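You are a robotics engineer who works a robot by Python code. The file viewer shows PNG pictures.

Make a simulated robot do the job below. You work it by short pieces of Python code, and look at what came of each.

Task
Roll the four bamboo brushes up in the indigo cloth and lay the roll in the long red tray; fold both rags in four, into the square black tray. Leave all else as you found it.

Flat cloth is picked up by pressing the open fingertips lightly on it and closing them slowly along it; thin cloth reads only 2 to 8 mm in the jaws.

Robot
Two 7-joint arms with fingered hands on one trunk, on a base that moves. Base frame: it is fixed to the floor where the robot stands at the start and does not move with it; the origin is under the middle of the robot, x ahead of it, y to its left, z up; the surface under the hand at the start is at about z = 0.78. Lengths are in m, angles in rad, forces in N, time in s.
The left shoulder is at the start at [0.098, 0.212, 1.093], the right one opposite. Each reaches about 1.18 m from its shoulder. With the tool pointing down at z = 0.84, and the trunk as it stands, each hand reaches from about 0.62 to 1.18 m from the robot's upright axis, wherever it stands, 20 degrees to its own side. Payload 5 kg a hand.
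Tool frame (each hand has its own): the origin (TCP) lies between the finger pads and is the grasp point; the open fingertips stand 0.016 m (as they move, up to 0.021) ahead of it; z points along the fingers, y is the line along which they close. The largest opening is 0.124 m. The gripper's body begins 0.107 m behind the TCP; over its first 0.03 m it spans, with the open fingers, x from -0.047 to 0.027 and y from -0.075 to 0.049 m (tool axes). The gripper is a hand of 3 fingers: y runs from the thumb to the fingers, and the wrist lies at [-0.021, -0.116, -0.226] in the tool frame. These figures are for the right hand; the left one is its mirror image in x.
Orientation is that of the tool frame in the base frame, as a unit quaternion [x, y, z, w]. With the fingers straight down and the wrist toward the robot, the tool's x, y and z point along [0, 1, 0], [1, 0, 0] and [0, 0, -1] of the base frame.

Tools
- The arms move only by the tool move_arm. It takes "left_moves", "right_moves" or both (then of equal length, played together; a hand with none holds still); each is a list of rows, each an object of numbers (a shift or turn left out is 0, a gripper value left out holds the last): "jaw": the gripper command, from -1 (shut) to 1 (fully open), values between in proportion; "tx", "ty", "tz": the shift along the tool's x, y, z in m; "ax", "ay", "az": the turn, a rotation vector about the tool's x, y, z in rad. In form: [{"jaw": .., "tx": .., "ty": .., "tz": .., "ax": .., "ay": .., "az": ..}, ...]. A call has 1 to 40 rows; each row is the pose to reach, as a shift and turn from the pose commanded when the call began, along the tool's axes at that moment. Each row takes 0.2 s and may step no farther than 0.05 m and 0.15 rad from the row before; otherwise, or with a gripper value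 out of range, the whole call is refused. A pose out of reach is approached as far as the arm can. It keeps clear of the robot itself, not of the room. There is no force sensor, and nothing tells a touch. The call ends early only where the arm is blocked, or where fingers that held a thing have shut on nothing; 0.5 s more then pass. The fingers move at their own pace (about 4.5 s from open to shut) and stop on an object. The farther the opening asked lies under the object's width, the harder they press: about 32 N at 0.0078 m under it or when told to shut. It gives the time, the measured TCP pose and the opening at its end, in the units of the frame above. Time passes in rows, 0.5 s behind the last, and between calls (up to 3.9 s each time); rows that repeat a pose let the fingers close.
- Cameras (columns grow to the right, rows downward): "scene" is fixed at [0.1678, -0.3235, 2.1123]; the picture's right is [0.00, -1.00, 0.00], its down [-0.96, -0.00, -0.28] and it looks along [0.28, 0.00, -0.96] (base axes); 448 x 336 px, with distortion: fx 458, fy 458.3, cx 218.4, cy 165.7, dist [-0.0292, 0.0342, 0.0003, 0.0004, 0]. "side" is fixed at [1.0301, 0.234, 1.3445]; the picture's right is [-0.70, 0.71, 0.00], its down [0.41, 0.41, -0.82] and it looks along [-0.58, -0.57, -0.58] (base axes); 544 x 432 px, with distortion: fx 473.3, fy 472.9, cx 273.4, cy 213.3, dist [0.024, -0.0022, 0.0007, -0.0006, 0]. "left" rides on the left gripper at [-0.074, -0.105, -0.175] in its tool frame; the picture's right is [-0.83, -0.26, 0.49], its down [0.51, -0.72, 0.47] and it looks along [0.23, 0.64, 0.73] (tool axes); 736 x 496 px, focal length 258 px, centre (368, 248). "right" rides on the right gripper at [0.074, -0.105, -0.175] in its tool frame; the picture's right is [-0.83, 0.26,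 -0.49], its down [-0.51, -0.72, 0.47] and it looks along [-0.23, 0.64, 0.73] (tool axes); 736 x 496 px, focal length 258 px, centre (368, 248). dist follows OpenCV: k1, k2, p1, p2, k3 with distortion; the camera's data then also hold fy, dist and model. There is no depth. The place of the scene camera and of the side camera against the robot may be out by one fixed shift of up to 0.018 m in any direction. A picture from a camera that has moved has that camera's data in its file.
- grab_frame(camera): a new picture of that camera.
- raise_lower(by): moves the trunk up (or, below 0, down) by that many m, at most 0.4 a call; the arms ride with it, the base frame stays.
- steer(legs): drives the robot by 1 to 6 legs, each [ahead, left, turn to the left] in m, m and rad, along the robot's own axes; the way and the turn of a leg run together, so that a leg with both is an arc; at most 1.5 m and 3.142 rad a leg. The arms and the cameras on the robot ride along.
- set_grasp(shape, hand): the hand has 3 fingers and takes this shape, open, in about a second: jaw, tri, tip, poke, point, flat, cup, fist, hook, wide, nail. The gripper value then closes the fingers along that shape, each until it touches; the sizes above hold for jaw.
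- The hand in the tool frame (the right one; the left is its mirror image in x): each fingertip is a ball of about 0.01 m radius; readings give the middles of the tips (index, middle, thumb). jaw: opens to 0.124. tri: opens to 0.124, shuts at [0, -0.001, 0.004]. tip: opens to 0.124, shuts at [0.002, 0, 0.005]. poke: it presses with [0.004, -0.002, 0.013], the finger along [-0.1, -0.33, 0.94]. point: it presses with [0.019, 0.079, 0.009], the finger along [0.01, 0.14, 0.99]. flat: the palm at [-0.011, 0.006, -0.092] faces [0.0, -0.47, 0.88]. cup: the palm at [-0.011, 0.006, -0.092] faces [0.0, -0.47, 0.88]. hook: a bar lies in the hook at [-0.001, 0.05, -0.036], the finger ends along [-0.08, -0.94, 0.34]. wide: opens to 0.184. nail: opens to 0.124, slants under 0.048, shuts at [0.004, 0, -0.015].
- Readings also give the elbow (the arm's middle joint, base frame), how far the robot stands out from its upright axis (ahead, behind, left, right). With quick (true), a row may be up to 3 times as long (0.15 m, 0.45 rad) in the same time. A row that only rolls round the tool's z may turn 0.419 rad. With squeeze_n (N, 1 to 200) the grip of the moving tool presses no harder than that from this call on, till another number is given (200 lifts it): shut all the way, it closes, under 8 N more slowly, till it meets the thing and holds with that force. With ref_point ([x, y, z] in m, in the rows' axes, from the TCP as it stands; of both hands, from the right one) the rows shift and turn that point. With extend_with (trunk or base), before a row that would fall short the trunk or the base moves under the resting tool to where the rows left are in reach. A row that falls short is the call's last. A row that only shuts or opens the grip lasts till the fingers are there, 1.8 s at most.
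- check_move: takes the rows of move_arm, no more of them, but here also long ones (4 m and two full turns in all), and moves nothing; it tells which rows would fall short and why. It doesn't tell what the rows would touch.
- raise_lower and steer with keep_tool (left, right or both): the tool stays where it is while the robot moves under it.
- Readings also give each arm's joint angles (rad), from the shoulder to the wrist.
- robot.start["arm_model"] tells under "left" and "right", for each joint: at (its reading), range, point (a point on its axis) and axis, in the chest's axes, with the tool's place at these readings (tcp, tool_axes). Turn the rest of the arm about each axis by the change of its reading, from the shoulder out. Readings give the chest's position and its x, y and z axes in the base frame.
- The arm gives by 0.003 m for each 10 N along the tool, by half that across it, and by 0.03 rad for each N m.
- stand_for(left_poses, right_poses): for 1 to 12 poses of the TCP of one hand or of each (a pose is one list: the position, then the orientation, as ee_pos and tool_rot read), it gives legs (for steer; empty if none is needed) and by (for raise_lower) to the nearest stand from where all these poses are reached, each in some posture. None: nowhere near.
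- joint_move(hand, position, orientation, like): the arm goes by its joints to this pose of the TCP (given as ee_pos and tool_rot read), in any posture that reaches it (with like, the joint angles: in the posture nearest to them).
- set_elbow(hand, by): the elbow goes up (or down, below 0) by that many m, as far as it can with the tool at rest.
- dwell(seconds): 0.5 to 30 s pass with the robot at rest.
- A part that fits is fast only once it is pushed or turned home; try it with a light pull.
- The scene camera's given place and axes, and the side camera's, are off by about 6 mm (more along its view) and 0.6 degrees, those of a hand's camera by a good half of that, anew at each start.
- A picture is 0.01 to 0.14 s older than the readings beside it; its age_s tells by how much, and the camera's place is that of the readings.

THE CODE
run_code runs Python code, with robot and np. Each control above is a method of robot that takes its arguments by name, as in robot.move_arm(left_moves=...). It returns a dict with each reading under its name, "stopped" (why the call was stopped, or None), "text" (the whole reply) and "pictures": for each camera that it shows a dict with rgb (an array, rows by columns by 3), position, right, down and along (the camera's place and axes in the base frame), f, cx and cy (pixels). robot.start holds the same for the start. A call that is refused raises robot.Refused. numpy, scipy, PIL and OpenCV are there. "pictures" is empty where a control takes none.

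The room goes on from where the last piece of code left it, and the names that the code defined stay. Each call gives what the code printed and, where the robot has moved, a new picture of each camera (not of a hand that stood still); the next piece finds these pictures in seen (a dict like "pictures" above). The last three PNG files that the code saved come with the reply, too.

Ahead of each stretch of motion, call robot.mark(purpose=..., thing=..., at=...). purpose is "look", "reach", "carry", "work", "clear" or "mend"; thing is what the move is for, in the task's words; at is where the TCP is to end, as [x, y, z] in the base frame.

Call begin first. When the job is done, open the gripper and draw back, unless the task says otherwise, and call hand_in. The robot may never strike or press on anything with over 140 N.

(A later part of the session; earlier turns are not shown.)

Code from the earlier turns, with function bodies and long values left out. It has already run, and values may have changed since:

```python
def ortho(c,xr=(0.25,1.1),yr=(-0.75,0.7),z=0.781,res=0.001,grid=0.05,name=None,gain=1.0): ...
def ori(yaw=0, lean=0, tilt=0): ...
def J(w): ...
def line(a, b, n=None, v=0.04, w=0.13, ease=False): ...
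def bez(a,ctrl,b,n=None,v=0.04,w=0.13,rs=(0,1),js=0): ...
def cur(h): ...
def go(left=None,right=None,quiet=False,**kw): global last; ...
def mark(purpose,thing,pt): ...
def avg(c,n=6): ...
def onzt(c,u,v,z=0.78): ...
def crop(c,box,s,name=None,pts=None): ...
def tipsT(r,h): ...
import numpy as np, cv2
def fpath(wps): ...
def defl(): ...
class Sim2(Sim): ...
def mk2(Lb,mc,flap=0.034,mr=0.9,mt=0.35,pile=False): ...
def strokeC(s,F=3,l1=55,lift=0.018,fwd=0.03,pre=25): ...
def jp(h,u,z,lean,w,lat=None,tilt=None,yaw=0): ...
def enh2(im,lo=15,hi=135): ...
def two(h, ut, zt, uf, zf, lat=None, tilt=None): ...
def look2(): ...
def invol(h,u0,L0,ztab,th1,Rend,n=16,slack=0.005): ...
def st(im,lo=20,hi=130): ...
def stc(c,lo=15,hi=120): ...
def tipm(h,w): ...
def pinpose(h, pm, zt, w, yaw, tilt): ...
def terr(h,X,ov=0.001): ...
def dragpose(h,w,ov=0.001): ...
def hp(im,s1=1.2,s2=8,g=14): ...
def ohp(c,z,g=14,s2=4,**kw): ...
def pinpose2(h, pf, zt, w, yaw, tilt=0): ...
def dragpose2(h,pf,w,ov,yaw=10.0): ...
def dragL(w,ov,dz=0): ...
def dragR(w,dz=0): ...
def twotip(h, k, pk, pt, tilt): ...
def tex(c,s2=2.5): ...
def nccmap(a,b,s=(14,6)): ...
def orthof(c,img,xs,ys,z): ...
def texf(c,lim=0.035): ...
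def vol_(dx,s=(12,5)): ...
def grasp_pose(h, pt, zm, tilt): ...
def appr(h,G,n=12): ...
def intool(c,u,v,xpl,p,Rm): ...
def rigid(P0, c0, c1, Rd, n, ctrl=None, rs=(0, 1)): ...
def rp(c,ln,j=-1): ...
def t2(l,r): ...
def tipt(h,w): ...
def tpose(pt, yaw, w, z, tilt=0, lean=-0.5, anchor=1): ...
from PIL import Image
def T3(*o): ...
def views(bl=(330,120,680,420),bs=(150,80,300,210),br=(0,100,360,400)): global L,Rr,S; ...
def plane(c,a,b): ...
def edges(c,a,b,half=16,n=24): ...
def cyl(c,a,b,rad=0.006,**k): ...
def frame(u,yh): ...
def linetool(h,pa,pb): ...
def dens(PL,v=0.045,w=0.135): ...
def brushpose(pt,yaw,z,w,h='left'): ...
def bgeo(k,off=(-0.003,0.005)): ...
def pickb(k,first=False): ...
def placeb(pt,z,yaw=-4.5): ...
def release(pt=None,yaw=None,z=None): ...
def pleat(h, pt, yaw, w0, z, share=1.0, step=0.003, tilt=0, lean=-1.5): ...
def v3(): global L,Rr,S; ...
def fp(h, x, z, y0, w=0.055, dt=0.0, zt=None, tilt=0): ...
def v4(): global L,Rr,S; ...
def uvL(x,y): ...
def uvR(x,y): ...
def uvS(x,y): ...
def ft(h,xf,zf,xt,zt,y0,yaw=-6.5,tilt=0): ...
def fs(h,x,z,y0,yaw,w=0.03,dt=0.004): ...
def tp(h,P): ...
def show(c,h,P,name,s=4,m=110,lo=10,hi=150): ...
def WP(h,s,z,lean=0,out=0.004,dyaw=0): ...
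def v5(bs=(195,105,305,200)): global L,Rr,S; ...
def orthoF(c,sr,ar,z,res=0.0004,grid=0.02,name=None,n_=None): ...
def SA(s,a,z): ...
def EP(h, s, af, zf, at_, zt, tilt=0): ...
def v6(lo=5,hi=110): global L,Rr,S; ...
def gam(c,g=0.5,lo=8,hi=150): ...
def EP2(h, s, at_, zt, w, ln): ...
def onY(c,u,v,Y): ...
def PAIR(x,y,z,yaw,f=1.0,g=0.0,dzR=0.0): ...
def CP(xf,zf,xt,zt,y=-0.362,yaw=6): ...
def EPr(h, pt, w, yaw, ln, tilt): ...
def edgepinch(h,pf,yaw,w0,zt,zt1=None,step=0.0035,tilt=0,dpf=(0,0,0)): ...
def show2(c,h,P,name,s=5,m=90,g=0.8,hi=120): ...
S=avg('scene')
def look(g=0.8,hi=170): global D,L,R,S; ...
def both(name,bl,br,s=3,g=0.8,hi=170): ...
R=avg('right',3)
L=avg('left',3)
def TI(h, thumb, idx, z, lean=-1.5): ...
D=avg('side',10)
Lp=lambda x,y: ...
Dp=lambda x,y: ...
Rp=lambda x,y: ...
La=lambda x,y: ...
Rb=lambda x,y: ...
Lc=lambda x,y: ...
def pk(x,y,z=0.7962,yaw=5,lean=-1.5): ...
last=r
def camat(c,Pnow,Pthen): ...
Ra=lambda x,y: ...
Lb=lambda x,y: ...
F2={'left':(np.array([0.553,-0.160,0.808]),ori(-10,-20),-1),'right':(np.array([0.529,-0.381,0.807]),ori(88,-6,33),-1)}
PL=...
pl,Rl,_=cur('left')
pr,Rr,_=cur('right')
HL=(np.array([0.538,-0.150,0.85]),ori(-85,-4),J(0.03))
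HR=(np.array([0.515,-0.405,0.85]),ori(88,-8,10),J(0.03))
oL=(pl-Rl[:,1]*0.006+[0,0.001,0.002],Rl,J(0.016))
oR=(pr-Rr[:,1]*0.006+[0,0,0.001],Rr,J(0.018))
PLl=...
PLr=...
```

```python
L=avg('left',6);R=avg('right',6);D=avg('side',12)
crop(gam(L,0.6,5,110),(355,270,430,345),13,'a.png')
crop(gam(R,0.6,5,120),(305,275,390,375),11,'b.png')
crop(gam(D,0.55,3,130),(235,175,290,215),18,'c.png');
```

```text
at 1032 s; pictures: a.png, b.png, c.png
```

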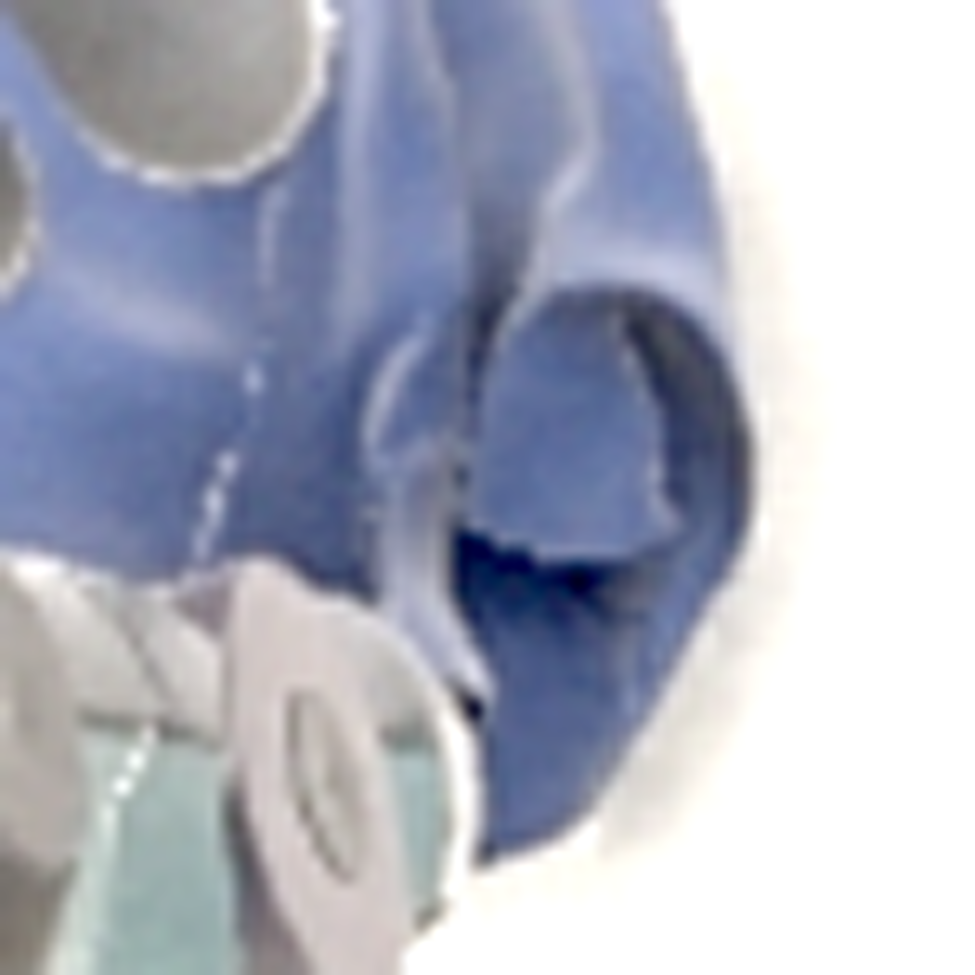

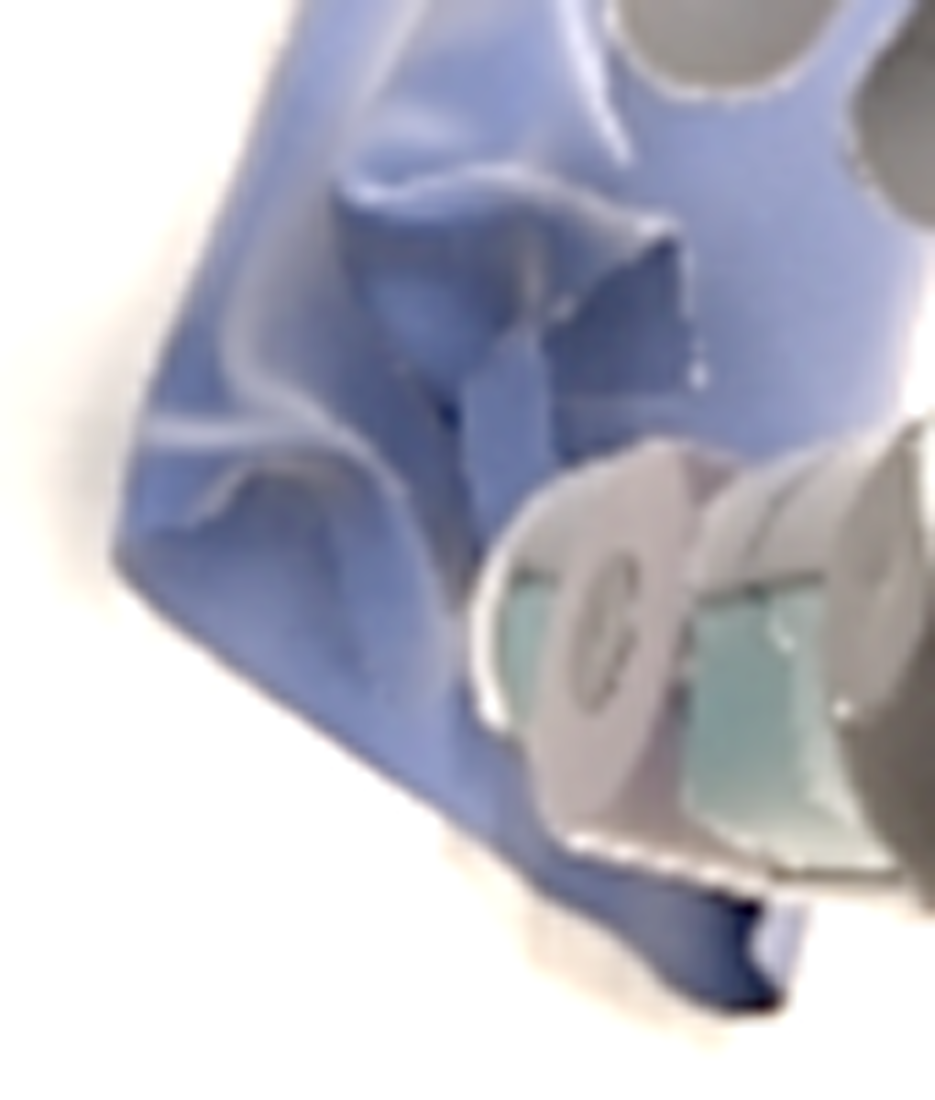

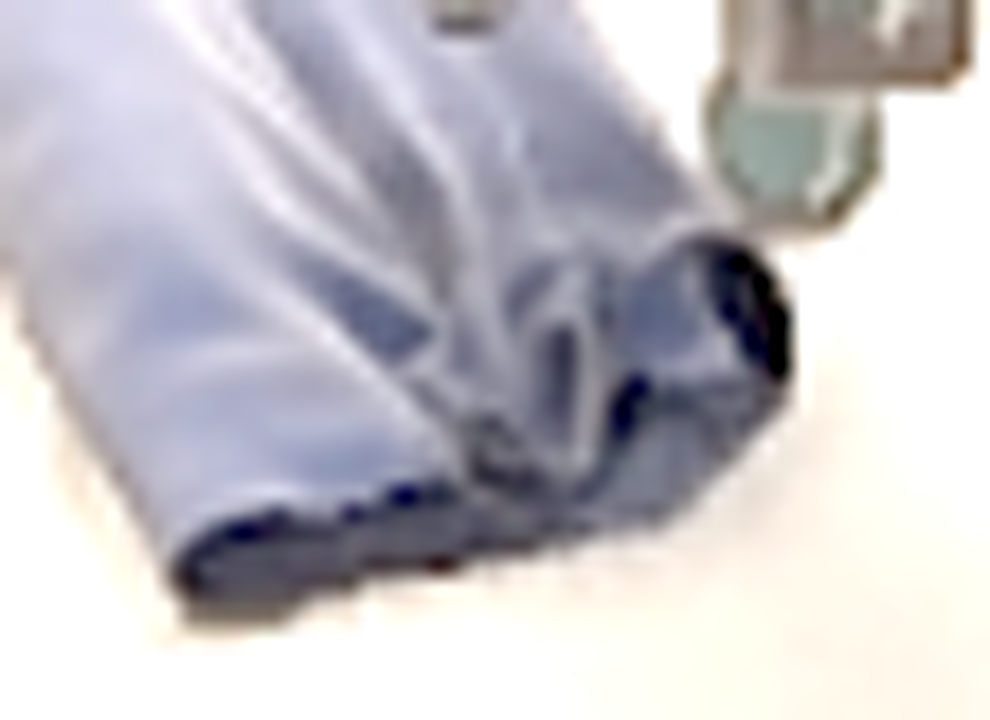

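```python
La=lambda x,y:(L,355+x/13-.5,270+y/13-.5);Rb=lambda x,y:(R,305+x/11-.5,275+y/11-.5);Dc=lambda x,y:(D,235+x/18-.5+2.0,175+y/18-.5-0.2)
print('arch',T3(La(600,290),Dc(715,245)),'corner',T3(La(678,530),Dc(735,365)),'inner',T3(La(470,525),Dc(615,380)),'B tab',T3(La(490,695),Dc(585,480)))
print('fold',T3(La(750,470),Dc(790,350)))
for n_,q in dict(foldend=(115,560),archtop=(270,460),ridge=(300,425),corner=(400,700),Bedge=(345,190),Bedge2=(460,420),edge=(560,890)).items(): print(n_,[onzt(*Rb(*q),z).round(4).tolist() for z in(0.785,0.795,0.805)])
crop(gam(L,0.6,5,110),(335,160,395,215),14,'a.png')
a=ortho(gam(R,0.6,5,120),(0.49,0.59),(-0.44,-0.33),0.793,0.00015,0.01)
b=ortho(gam(L,0.6,5,110),(0.49,0.59),(-0.23,-0.12),0.798,0.00015,0.01)
Image.fromarray(np.hstack([b,a])).save('b.png')
```

```text
arch (array([ 0.5217, -0.176 ,  0.7979]), [0.0001, 0.0001]) corner (array([ 0.5244, -0.16  ,  0.79  ]), [0.0014, 0.0014]) inner (array([ 0.5393, -0.1657,  0.7896]), [0.0007, 0.0007]) B tab (array([ 0.5454, -0.1573,  0.7809]), [0.0007, 0.0007])
fold (array([ 0.5172, -0.1618,  0.7898]), [0.0007, 0.0007])
foldend [[0.5045, -0.4112, 0.785], [0.4999, -0.4168, 0.795], [0.4952, -0.4223, 0.805]]
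archtop [[0.5161, -0.3955, 0.785], [0.5109, -0.4018, 0.795], [0.5057, -0.4081, 0.805]]
ridge [[0.5181, -0.3907, 0.785], [0.5128, -0.3973, 0.795], [0.5075, -0.4038, 0.805]]
corner [[0.5353, -0.4101, 0.785], [0.5292, -0.4157, 0.795], [0.5231, -0.4213, 0.805]]
Bedge [[0.5158, -0.3653, 0.785], [0.5106, -0.373, 0.795], [0.5055, -0.3808, 0.805]]
Bedge2 [[0.5347, -0.3814, 0.785], [0.5287, -0.3883, 0.795], [0.5226, -0.3953, 0.805]]
edge [[0.5564, -0.4189, 0.785], [0.5493, -0.4241, 0.795], [0.5422, -0.4293, 0.805]]
at 1032 s; pictures: a.png, b.png
```

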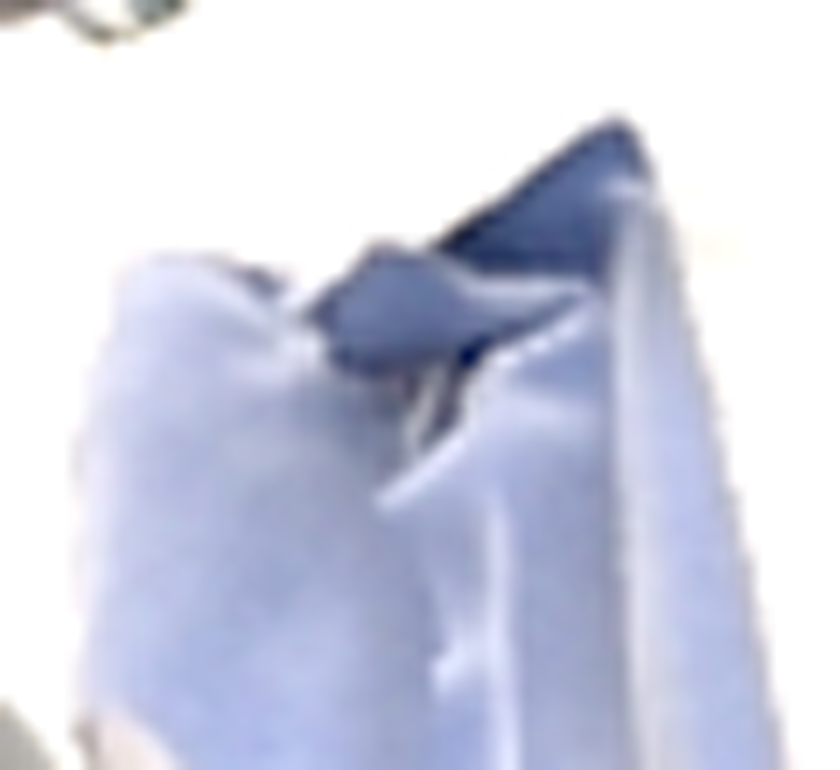

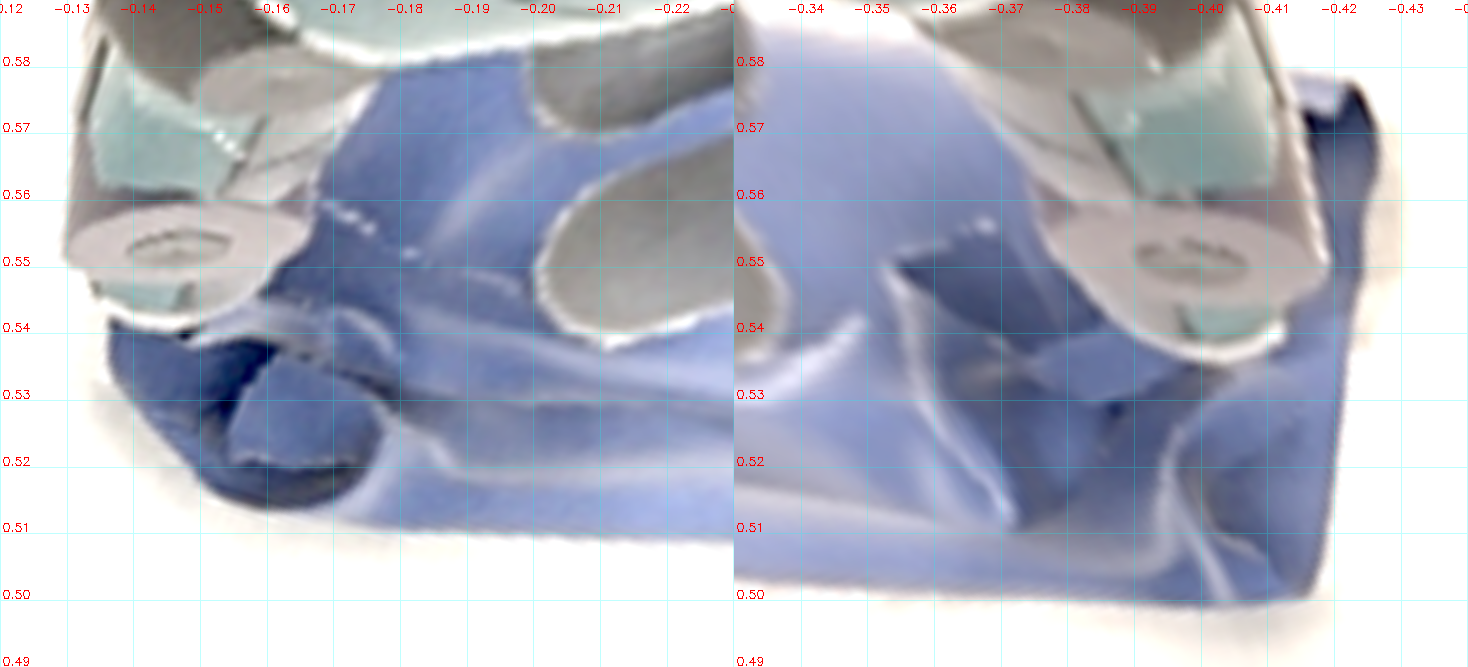

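```python
d0,cl=edgepinch('right',(0.5215,-0.376,0.7975),90,0.028,0.7958,zt1=0.7965,tilt=8,step=0.003,dpf=(0,-0.008,0))
print(tp('right',d0),tp('right',cl[-1]))
mark('reach','indigo cloth',cl[-1][0])
r=go(right=bez(cur('right'),[d0[0]+[0,0,0.025]],d0,n=6)+cl+[cl[-1]],squeeze_n=25)
Q=(np.array([0.495,-0.402,0.822]),ori(86,-10,8),-1)
mark('work','indigo cloth',Q[0])
r=go(right=bez(cur('right'),[[0.513,-0.40,0.818]],Q,n=6))
look()
crop(gam(R,0.55,5,140),(270,160,490,400),4,'a.png')
crop(gam(L,0.5,3,120),(290,160,510,400),4,'b.png')
crop(gam(D,0.55,5,150),(195,125,315,215),9,'c.png');
```

```text
[[ 0.509  -0.3762  0.7957]
 [ 0.534  -0.3758  0.7993]
 [ 0.5177 -0.4247  0.7958]] [[ 0.509  -0.3841  0.7957]
 [ 0.534  -0.3839  0.7993]
 [ 0.5177 -0.4047  0.7965]]
t 1035.8 right at [ 0.5176 -0.3943  0.8013] err mm [ 0.4 -0.3  0.1] rot [-0.003  0.    -0.001] w 0.0036 tips [[0.0079, 0.0102, 0.0042], [-0.0147, 0.0068, 0.0016], [-0.0006, -0.0018, 0.0004]]
STOPPED stopped in row 6 (right hand): the held thing left the tool; the commanded pose is now the measured one
t: 1037.4
left_ee_pos: [0.4325, -0.3532, 0.8507]
left_tool_rot: [0.986, -0.161, -0.006, 0.033]
left_width: 0.0278
left_shape: jaw
left_fingertips: [[-0.0081, 0.0245, 0.0053], [0.0147, 0.0247, 0.0049], [0.0001, -0.0261, 0.0046]]
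left_joint angles: [1.894, 0.925, -1.981, 1.758, 2.135, -0.634, -1.079]
left_elbow: [0.3471, 0.134, 1.261]
right_ee_pos: [0.2931, -0.5669, 0.8216]
right_tool_rot: [0.241, 0.964, 0.066, 0.088]
right_width: 0.0
right_shape: jaw
right_fingertips: [[0.009, 0.0069, 0.005], [-0.0157, 0.0032, 0.0035], [-0.0006, -0.0043, 0.0018]]
right_joint angles: [1.443, 0.955, -1.522, 1.913, 1.639, -0.585, -0.84]
right_elbow: [-0.1579, -0.906, 1.1449]
right joints allow a turn about the tool's z of: [2.443, -3.316]
trunk travel left (down, up): [-0.483, 0.081]
robot x, y, heading: [-0.2196, -0.2442, -0.413]
stands out: [0.72, 0.26, 0.66, 0.66]
chest position: [-0.187, -0.2588, 1.3011]
chest axes: [[0.8497, -0.372, -0.3738], [0.4011, 0.9161, 0.0001], [0.3424, -0.15, 0.9275]]
stopped in row 6 (right hand): the held thing left the tool; the commanded pose is now the measured one
t 1037.4 right at [ 0.496  -0.4016  0.8216] err mm [0. 0. 0.] rot [0. 0. 0.] w 0.0 tips [[0.009, 0.0069, 0.005], [-0.0157, 0.0032, 0.0035], [-0.0006, -0.0043, 0.0018]]
at 1037 s; pictures: scene, right, side, a.png, b.png, c.png
```

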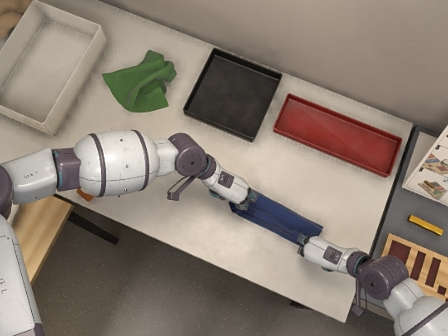

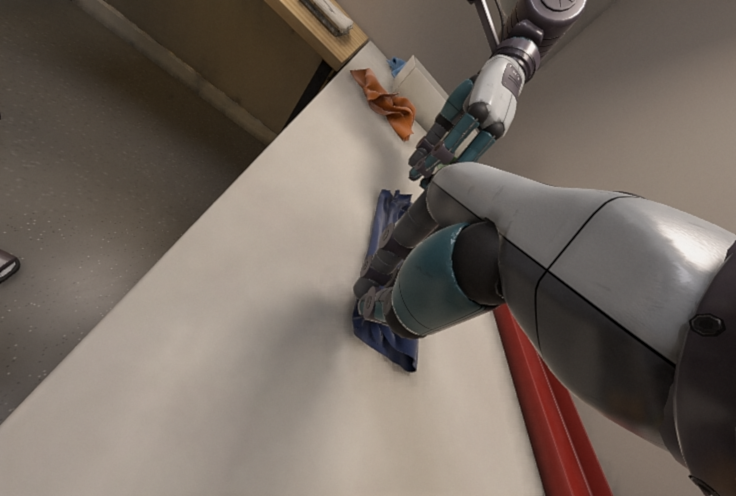

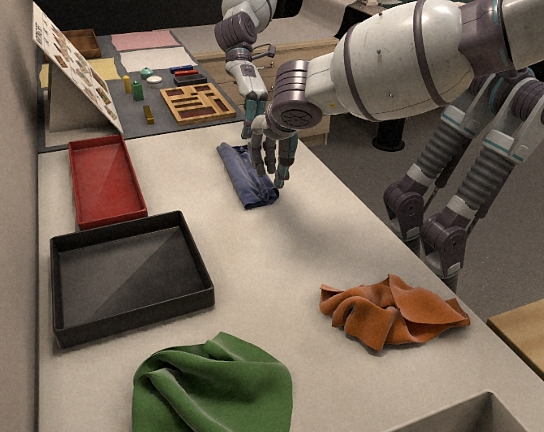

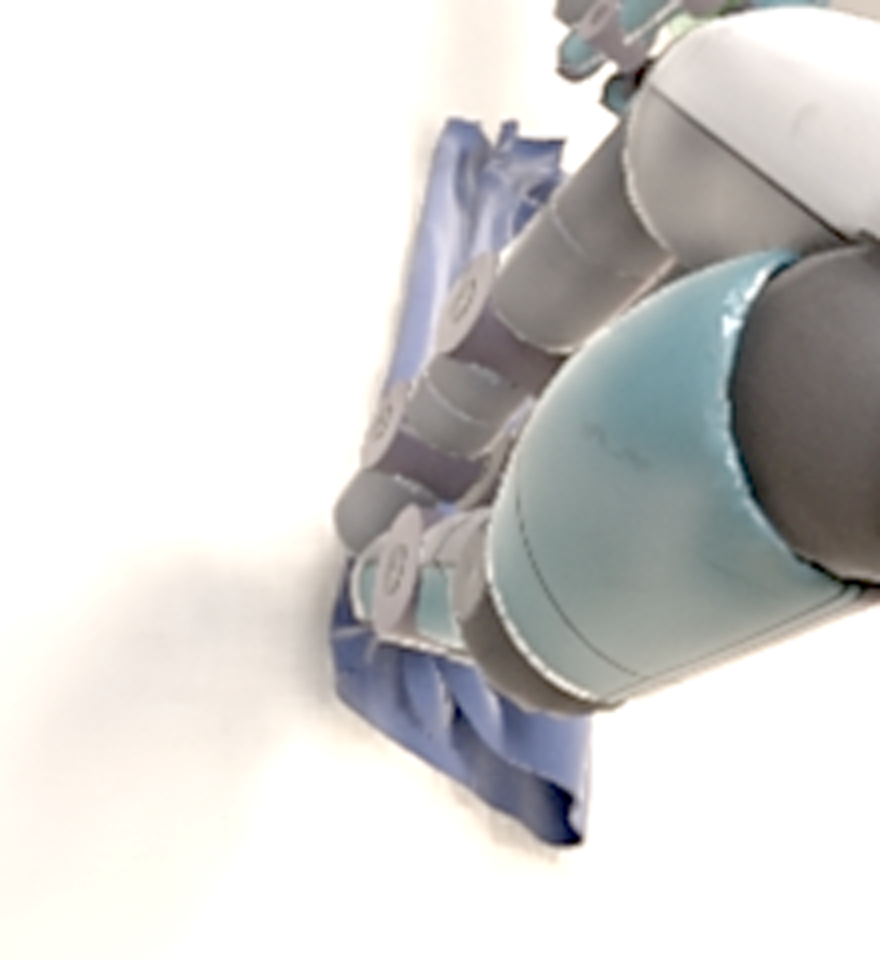

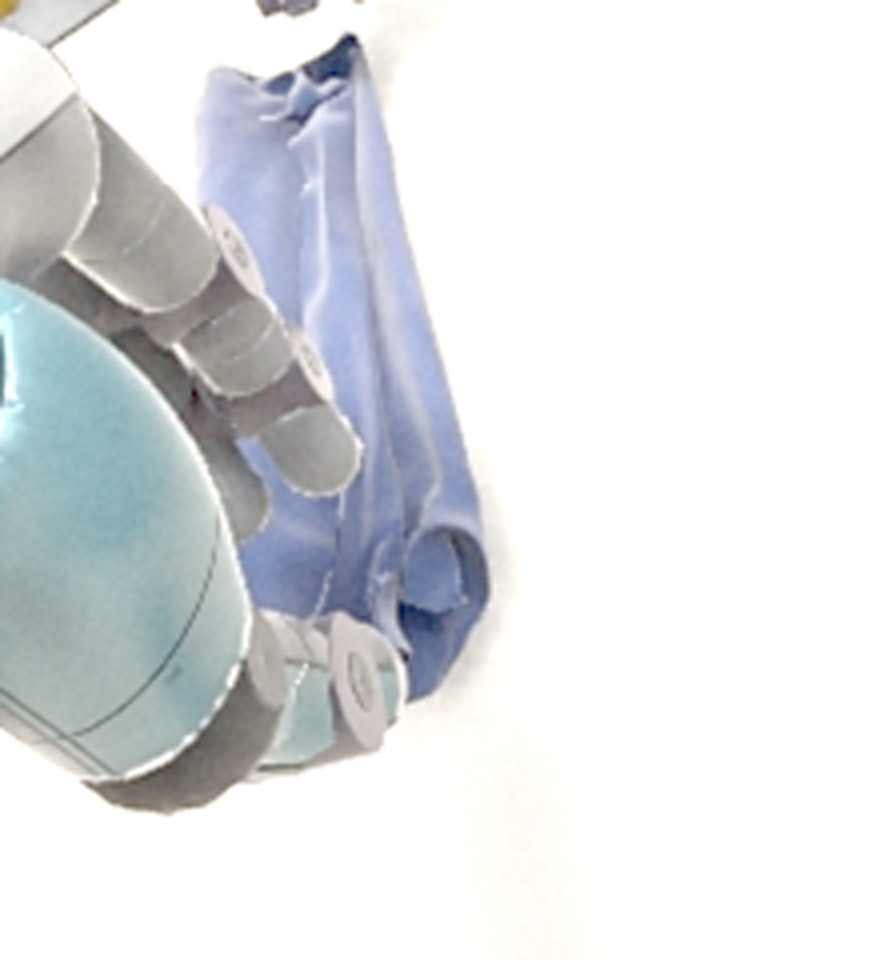

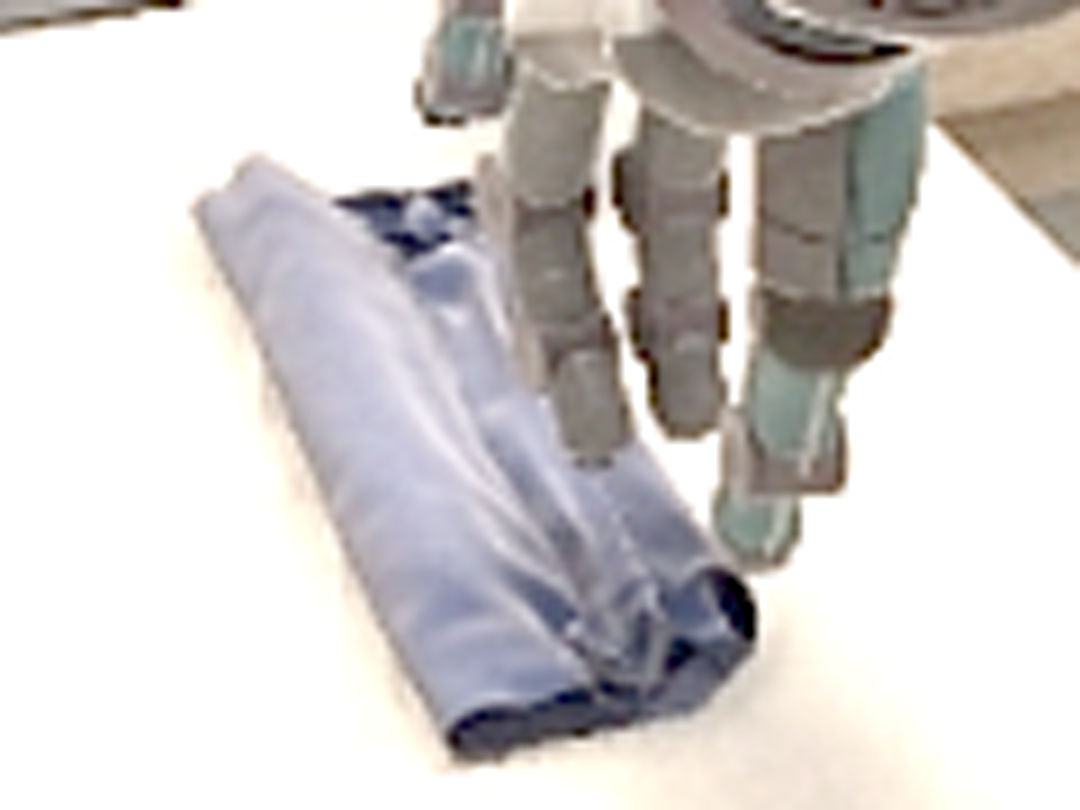

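```python
HR=(np.array([0.540,-0.405,0.835]),ori(5,-1.5),J(0.004));HL=(np.array([0.545,-0.165,0.84]),ori(-8,-1.5),J(0.004))
mark('mend','indigo cloth',HR[0])
r=go(left=line(cur('left'),HL,n=15,ease=True),right=bez(cur('right'),[[0.51,-0.405,0.845]],HR,n=15))
look()
a=ortho(gam(R,0.6,5,120),(0.48,0.61),(-0.44,-0.30),0.793,0.0002,0.01)
b=ortho(gam(L,0.6,5,110),(0.48,0.61),(-0.26,-0.12),0.796,0.0002,0.01)
Image.fromarray(np.hstack([b,a])).save('a.png')
crop(gam(R,0.6,5,120),(60,120,420,400),3.5,'b.png');crop(gam(L,0.6,5,110),(330,120,690,400),3.5,'c.png');
```

```text
t 1041.0 left at [ 0.5449 -0.1646  0.84  ] err mm [-0.1  0.4  0. ] rot [-0.002  0.002  0.004] w 0.002 tips [[-0.0079, 0.0111, 0.0052], [0.015, 0.0125, 0.0049], [-0.0004, -0.0125, 0.0045]]
t 1041.0 right at [ 0.5401 -0.4053  0.8354] err mm [ 0.1 -0.3  0.4] rot [0.001 0.003 0.   ] w 0.0034 tips [[0.0078, 0.0117, 0.005], [-0.0166, 0.0115, 0.0043], [0.0002, -0.0129, 0.0045]]
at 1041 s; pictures: scene, right, left, side, a.png, b.png, c.png
```

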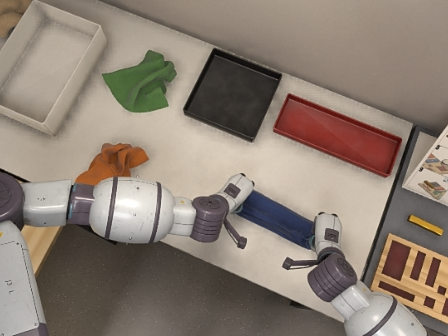

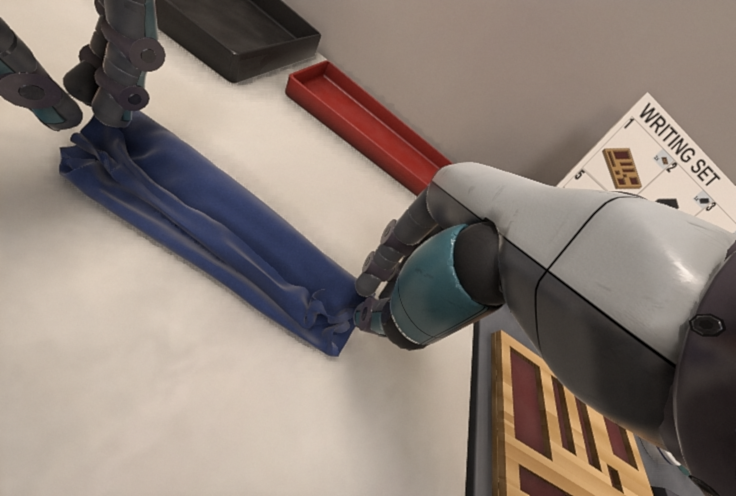

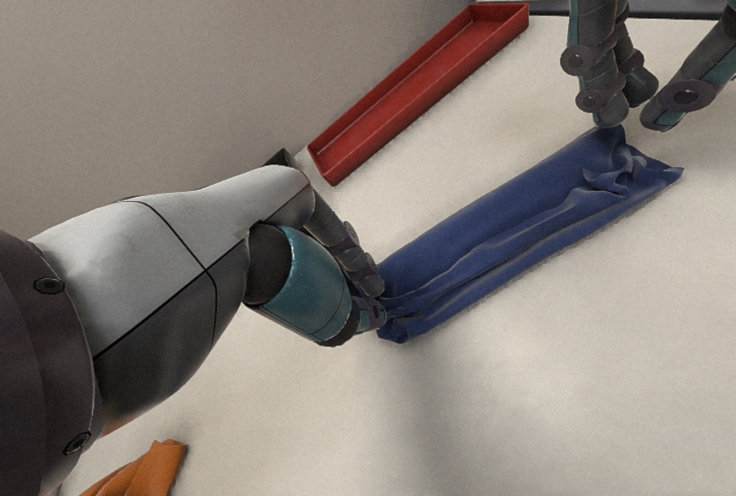

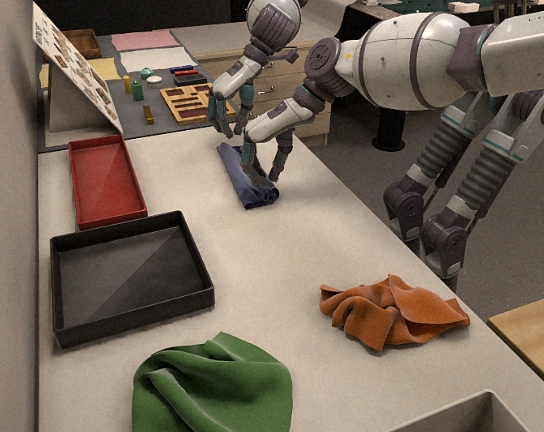

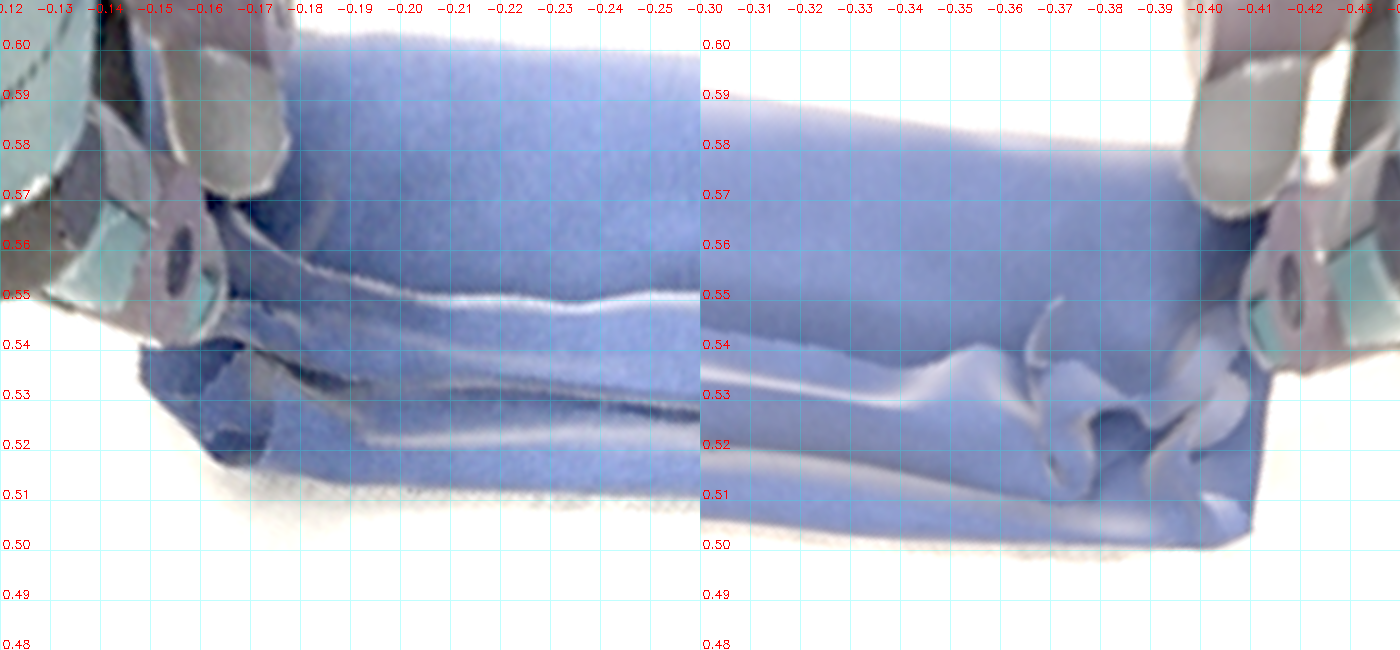

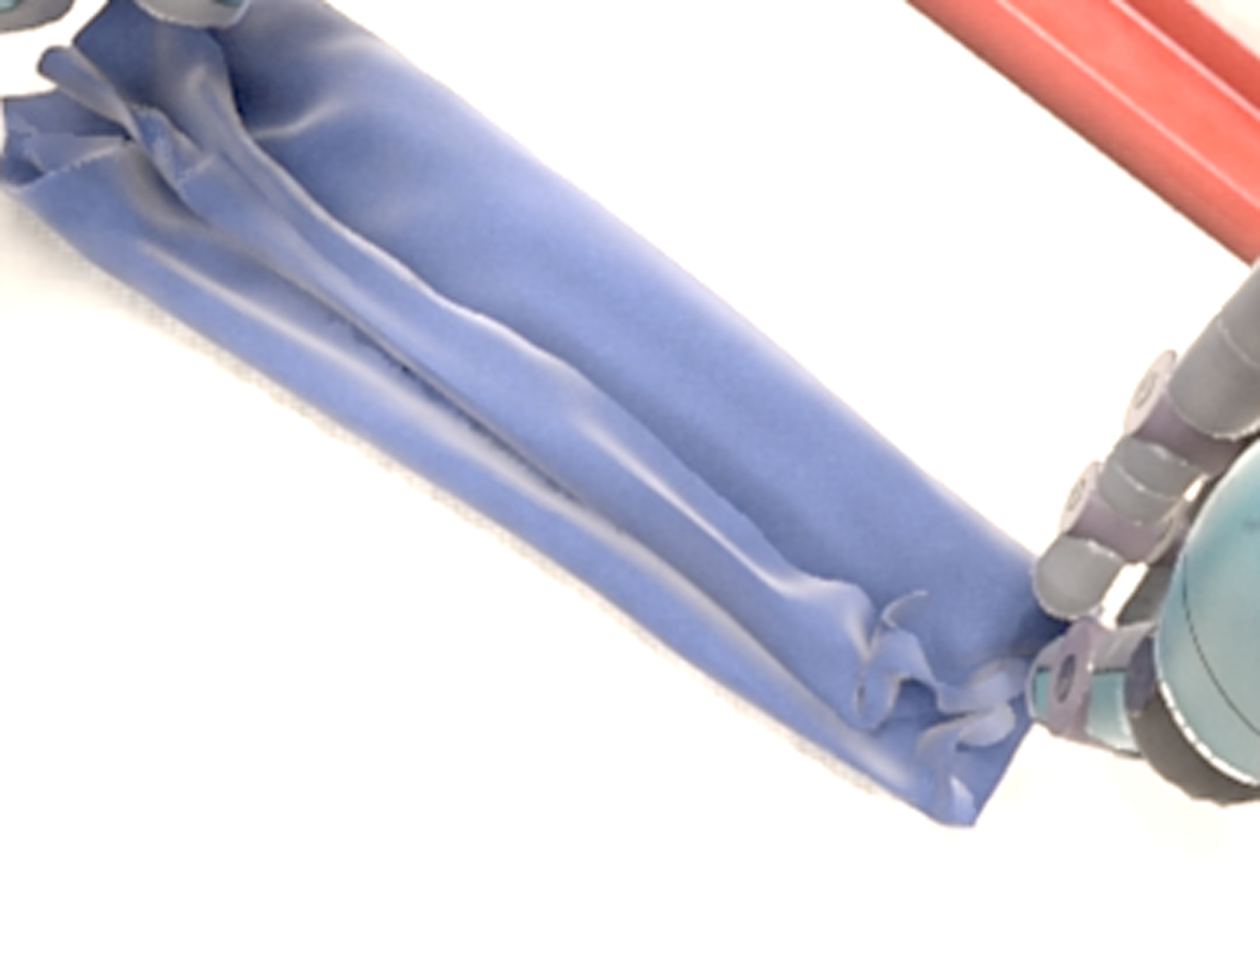

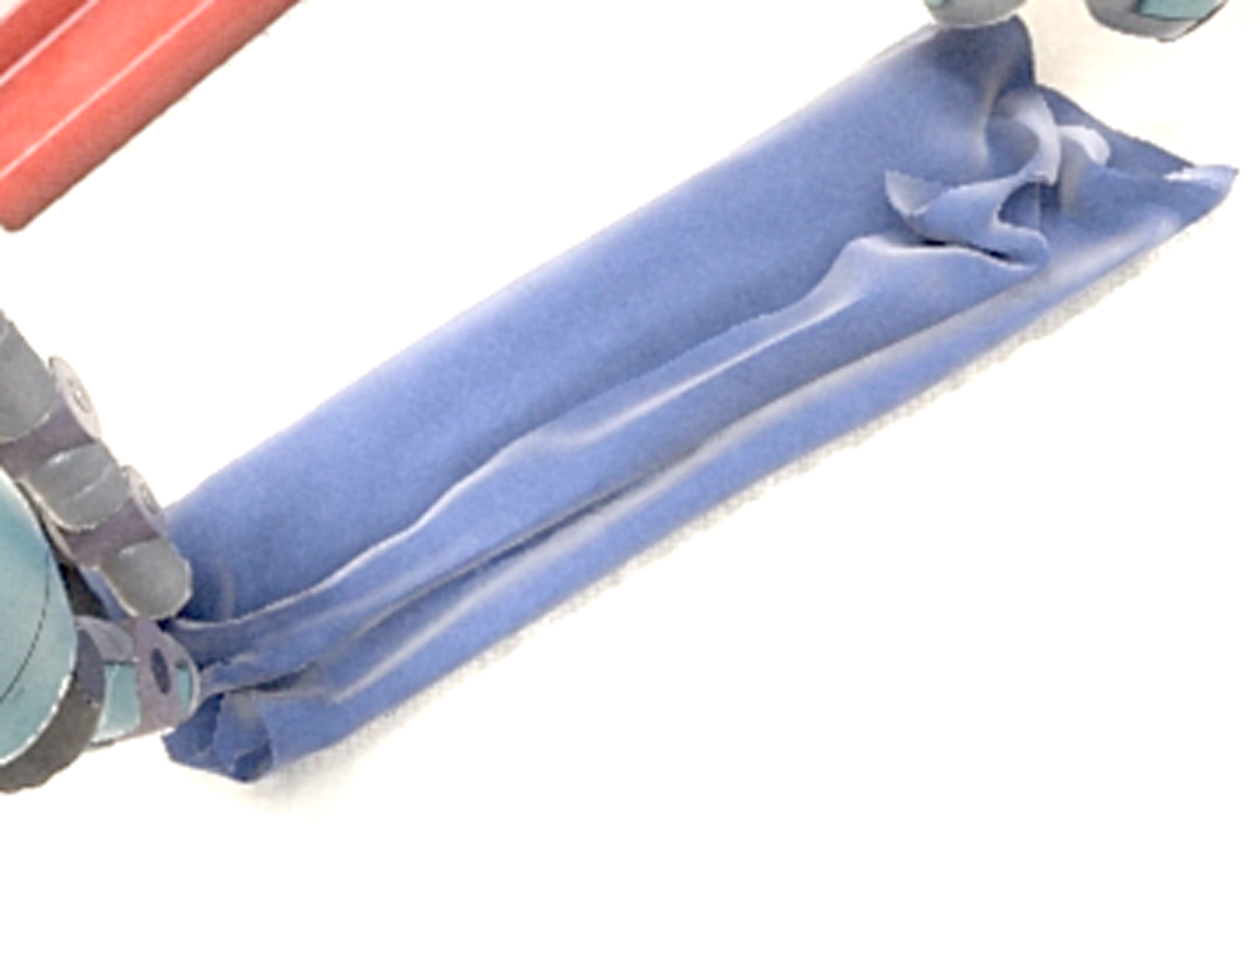

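```python
def TI2(h,thumb,idx):
    # thumb and index tip centres at the given 3D points
    thumb=np.array(thumb,float);idx=np.array(idx,float)
    from scipy.optimize import least_squares
    def f(v):
        t=tipm(h,v[2]);return ori(v[0],v[1])@(t[0]-t[2])-(idx-thumb)
    d=idx-thumb;s=least_squares(f,[np.degrees(np.arctan2(d[1],d[0])),0,np.linalg.norm(d)-0.02],x_scale=[50,50,0.05]).x
    return EPr(h,thumb,s[2],s[0],s[1],0)
ix=(0.573,-0.407,0.7890)
n=19;rows=[TI2('right',(0.531-0.076*i/n,-0.402+0.006*i/n,0.7925-0.0008*i/n),ix) for i in range(n+1)]
print(tp('right',rows[0]),tp('right',rows[-1]))
mark('work','indigo cloth',rows[-1][0])
c=cur('right');c=(c[0],c[1],rows[0][2])
r=go(right=bez(c,[rows[0][0]+[0,0,0.02]],rows[0],n=6)+rows[1:])
print(tipsT(r,'right'))
look()
crop(gam(R,0.6,5,120),(60,120,460,440),3,'a.png');crop(gam(L,0.6,5,110),(336,100,736,400),3,'b.png');
```

```text
[[ 0.573  -0.407   0.789 ]
 [ 0.5652 -0.4311  0.789 ]
 [ 0.531  -0.402   0.7925]] [[ 0.573  -0.407   0.789 ]
 [ 0.5692 -0.432   0.789 ]
 [ 0.455  -0.396   0.7917]]
t 1046.5 right at [ 0.5144 -0.4066  0.7946] err mm [ 0.4 -0.6  0.4] rot [ 0.001 -0.002 -0.006] w 0.0989 tips [[0.0081, 0.0584, 0.0053], [-0.0148, 0.0613, 0.0045], [0.0003, -0.0595, 0.0045]]
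[[ 0.5733 -0.4088  0.7892]
 [ 0.5721 -0.4319  0.79  ]
 [ 0.4558 -0.396   0.7902]]
at 1047 s; pictures: scene, right, side, a.png, b.png
```

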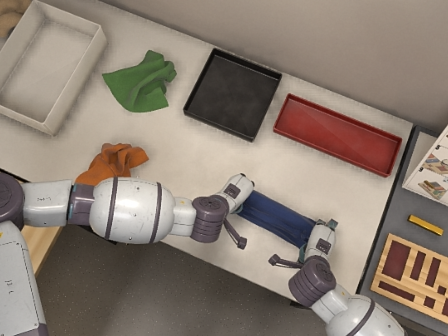

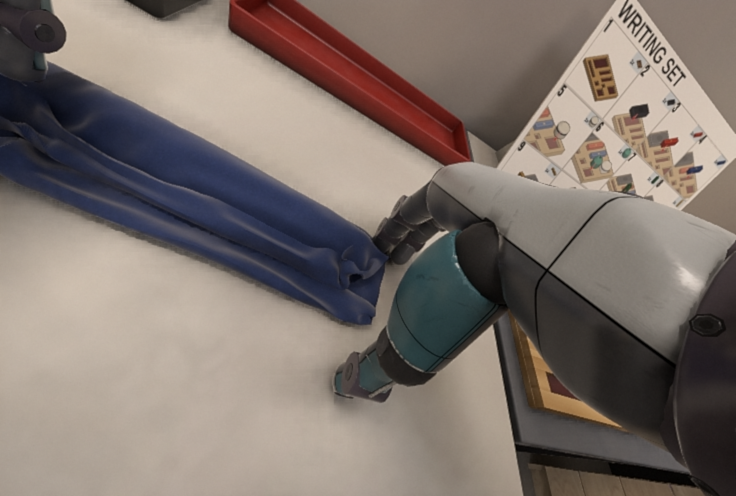

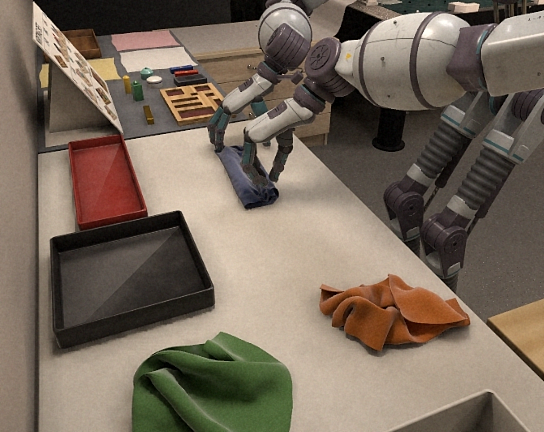

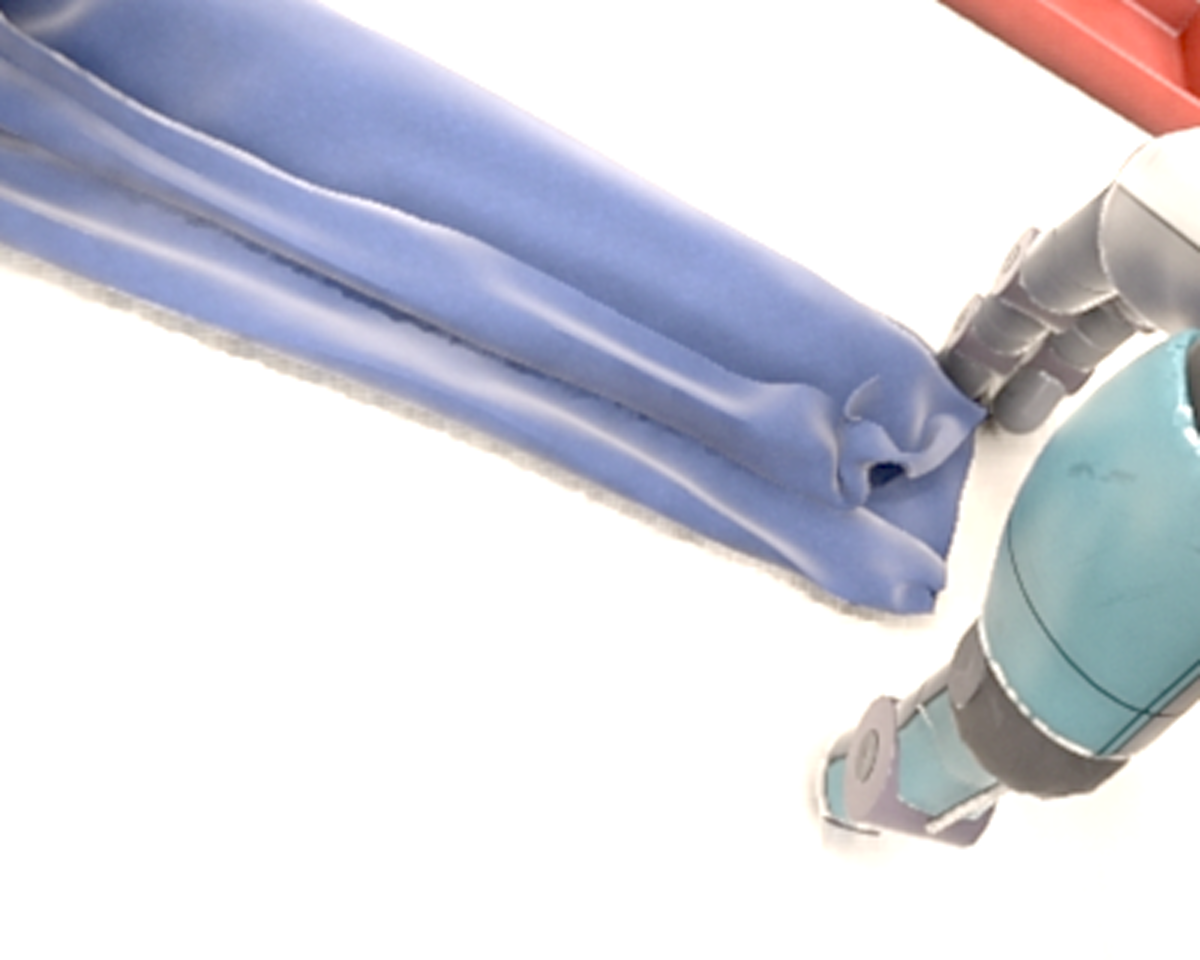

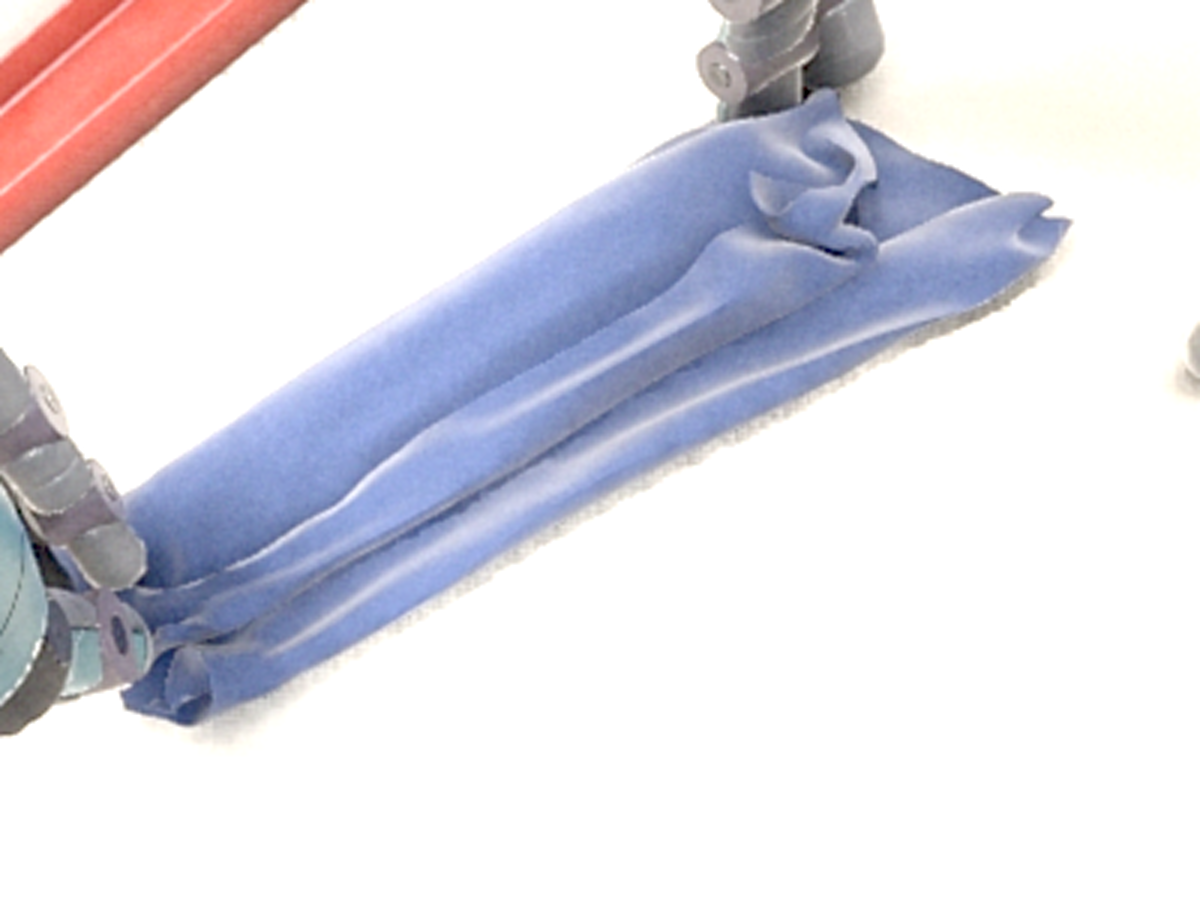

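```python
ixL=(0.590,-0.158,0.7920)
n=16;rows=[TI2('left',(0.526-0.064*i/n,-0.193+0.006*i/n,0.7952-0.0008*i/n),ixL) for i in range(n+1)]
print(tp('left',rows[0]),tp('left',rows[-1]),rows[-1][2])
HR=(np.array([0.495,-0.39,0.84]),ori(82,-4),J(0.036))
c=cur('right')
plr=bez(c,[c[0]+[0,0,0.04]],HR,n=16,rs=(0.12,1),js=0.15)
c=cur('left');c=(c[0],c[1],rows[0][2])
mark('work','indigo cloth',rows[-1][0])
pll=bez(c,[rows[0][0]+[0,0,0.035]],rows[0],n=16)+rows[1:]
r=go(left=pll,right=plr)
look()
crop(gam(R,0.6,5,120),(270,160,490,400),4,'a.png');crop(gam(L,0.6,5,110),(300,130,736,450),3,'b.png')
ortho(gam(S,0.5,5,140),(0.44,0.64),(-0.45,-0.12),0.79,0.0003,0.02,name='c.png');
```

```text
[[ 0.59   -0.158   0.792 ]
 [ 0.5756 -0.1372  0.792 ]
 [ 0.526  -0.193   0.7952]] [[ 0.59   -0.158   0.792 ]
 [ 0.5832 -0.1336  0.792 ]
 [ 0.462  -0.187   0.7944]] 0.7811538411241179
t 1053.6 left at [ 0.525  -0.1675  0.7984] err mm [-0.5  0.5  1.5] rot [ 0.003 -0.007  0.003] w 0.1126 tips [[-0.0088, 0.0648, 0.005], [0.0156, 0.0677, 0.0051], [0.0013, -0.0654, 0.0045]]
t 1053.6 right at [ 0.4946 -0.3898  0.8406] err mm [-0.4  0.2  0.6] rot [-0.001  0.001 -0.005] w 0.036 tips [[0.0087, 0.0279, 0.0045], [-0.0158, 0.0284, 0.0046], [-0.0001, -0.0284, 0.0027]]
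at 1054 s; pictures: scene, right, left, side, a.png, b.png, c.png
```

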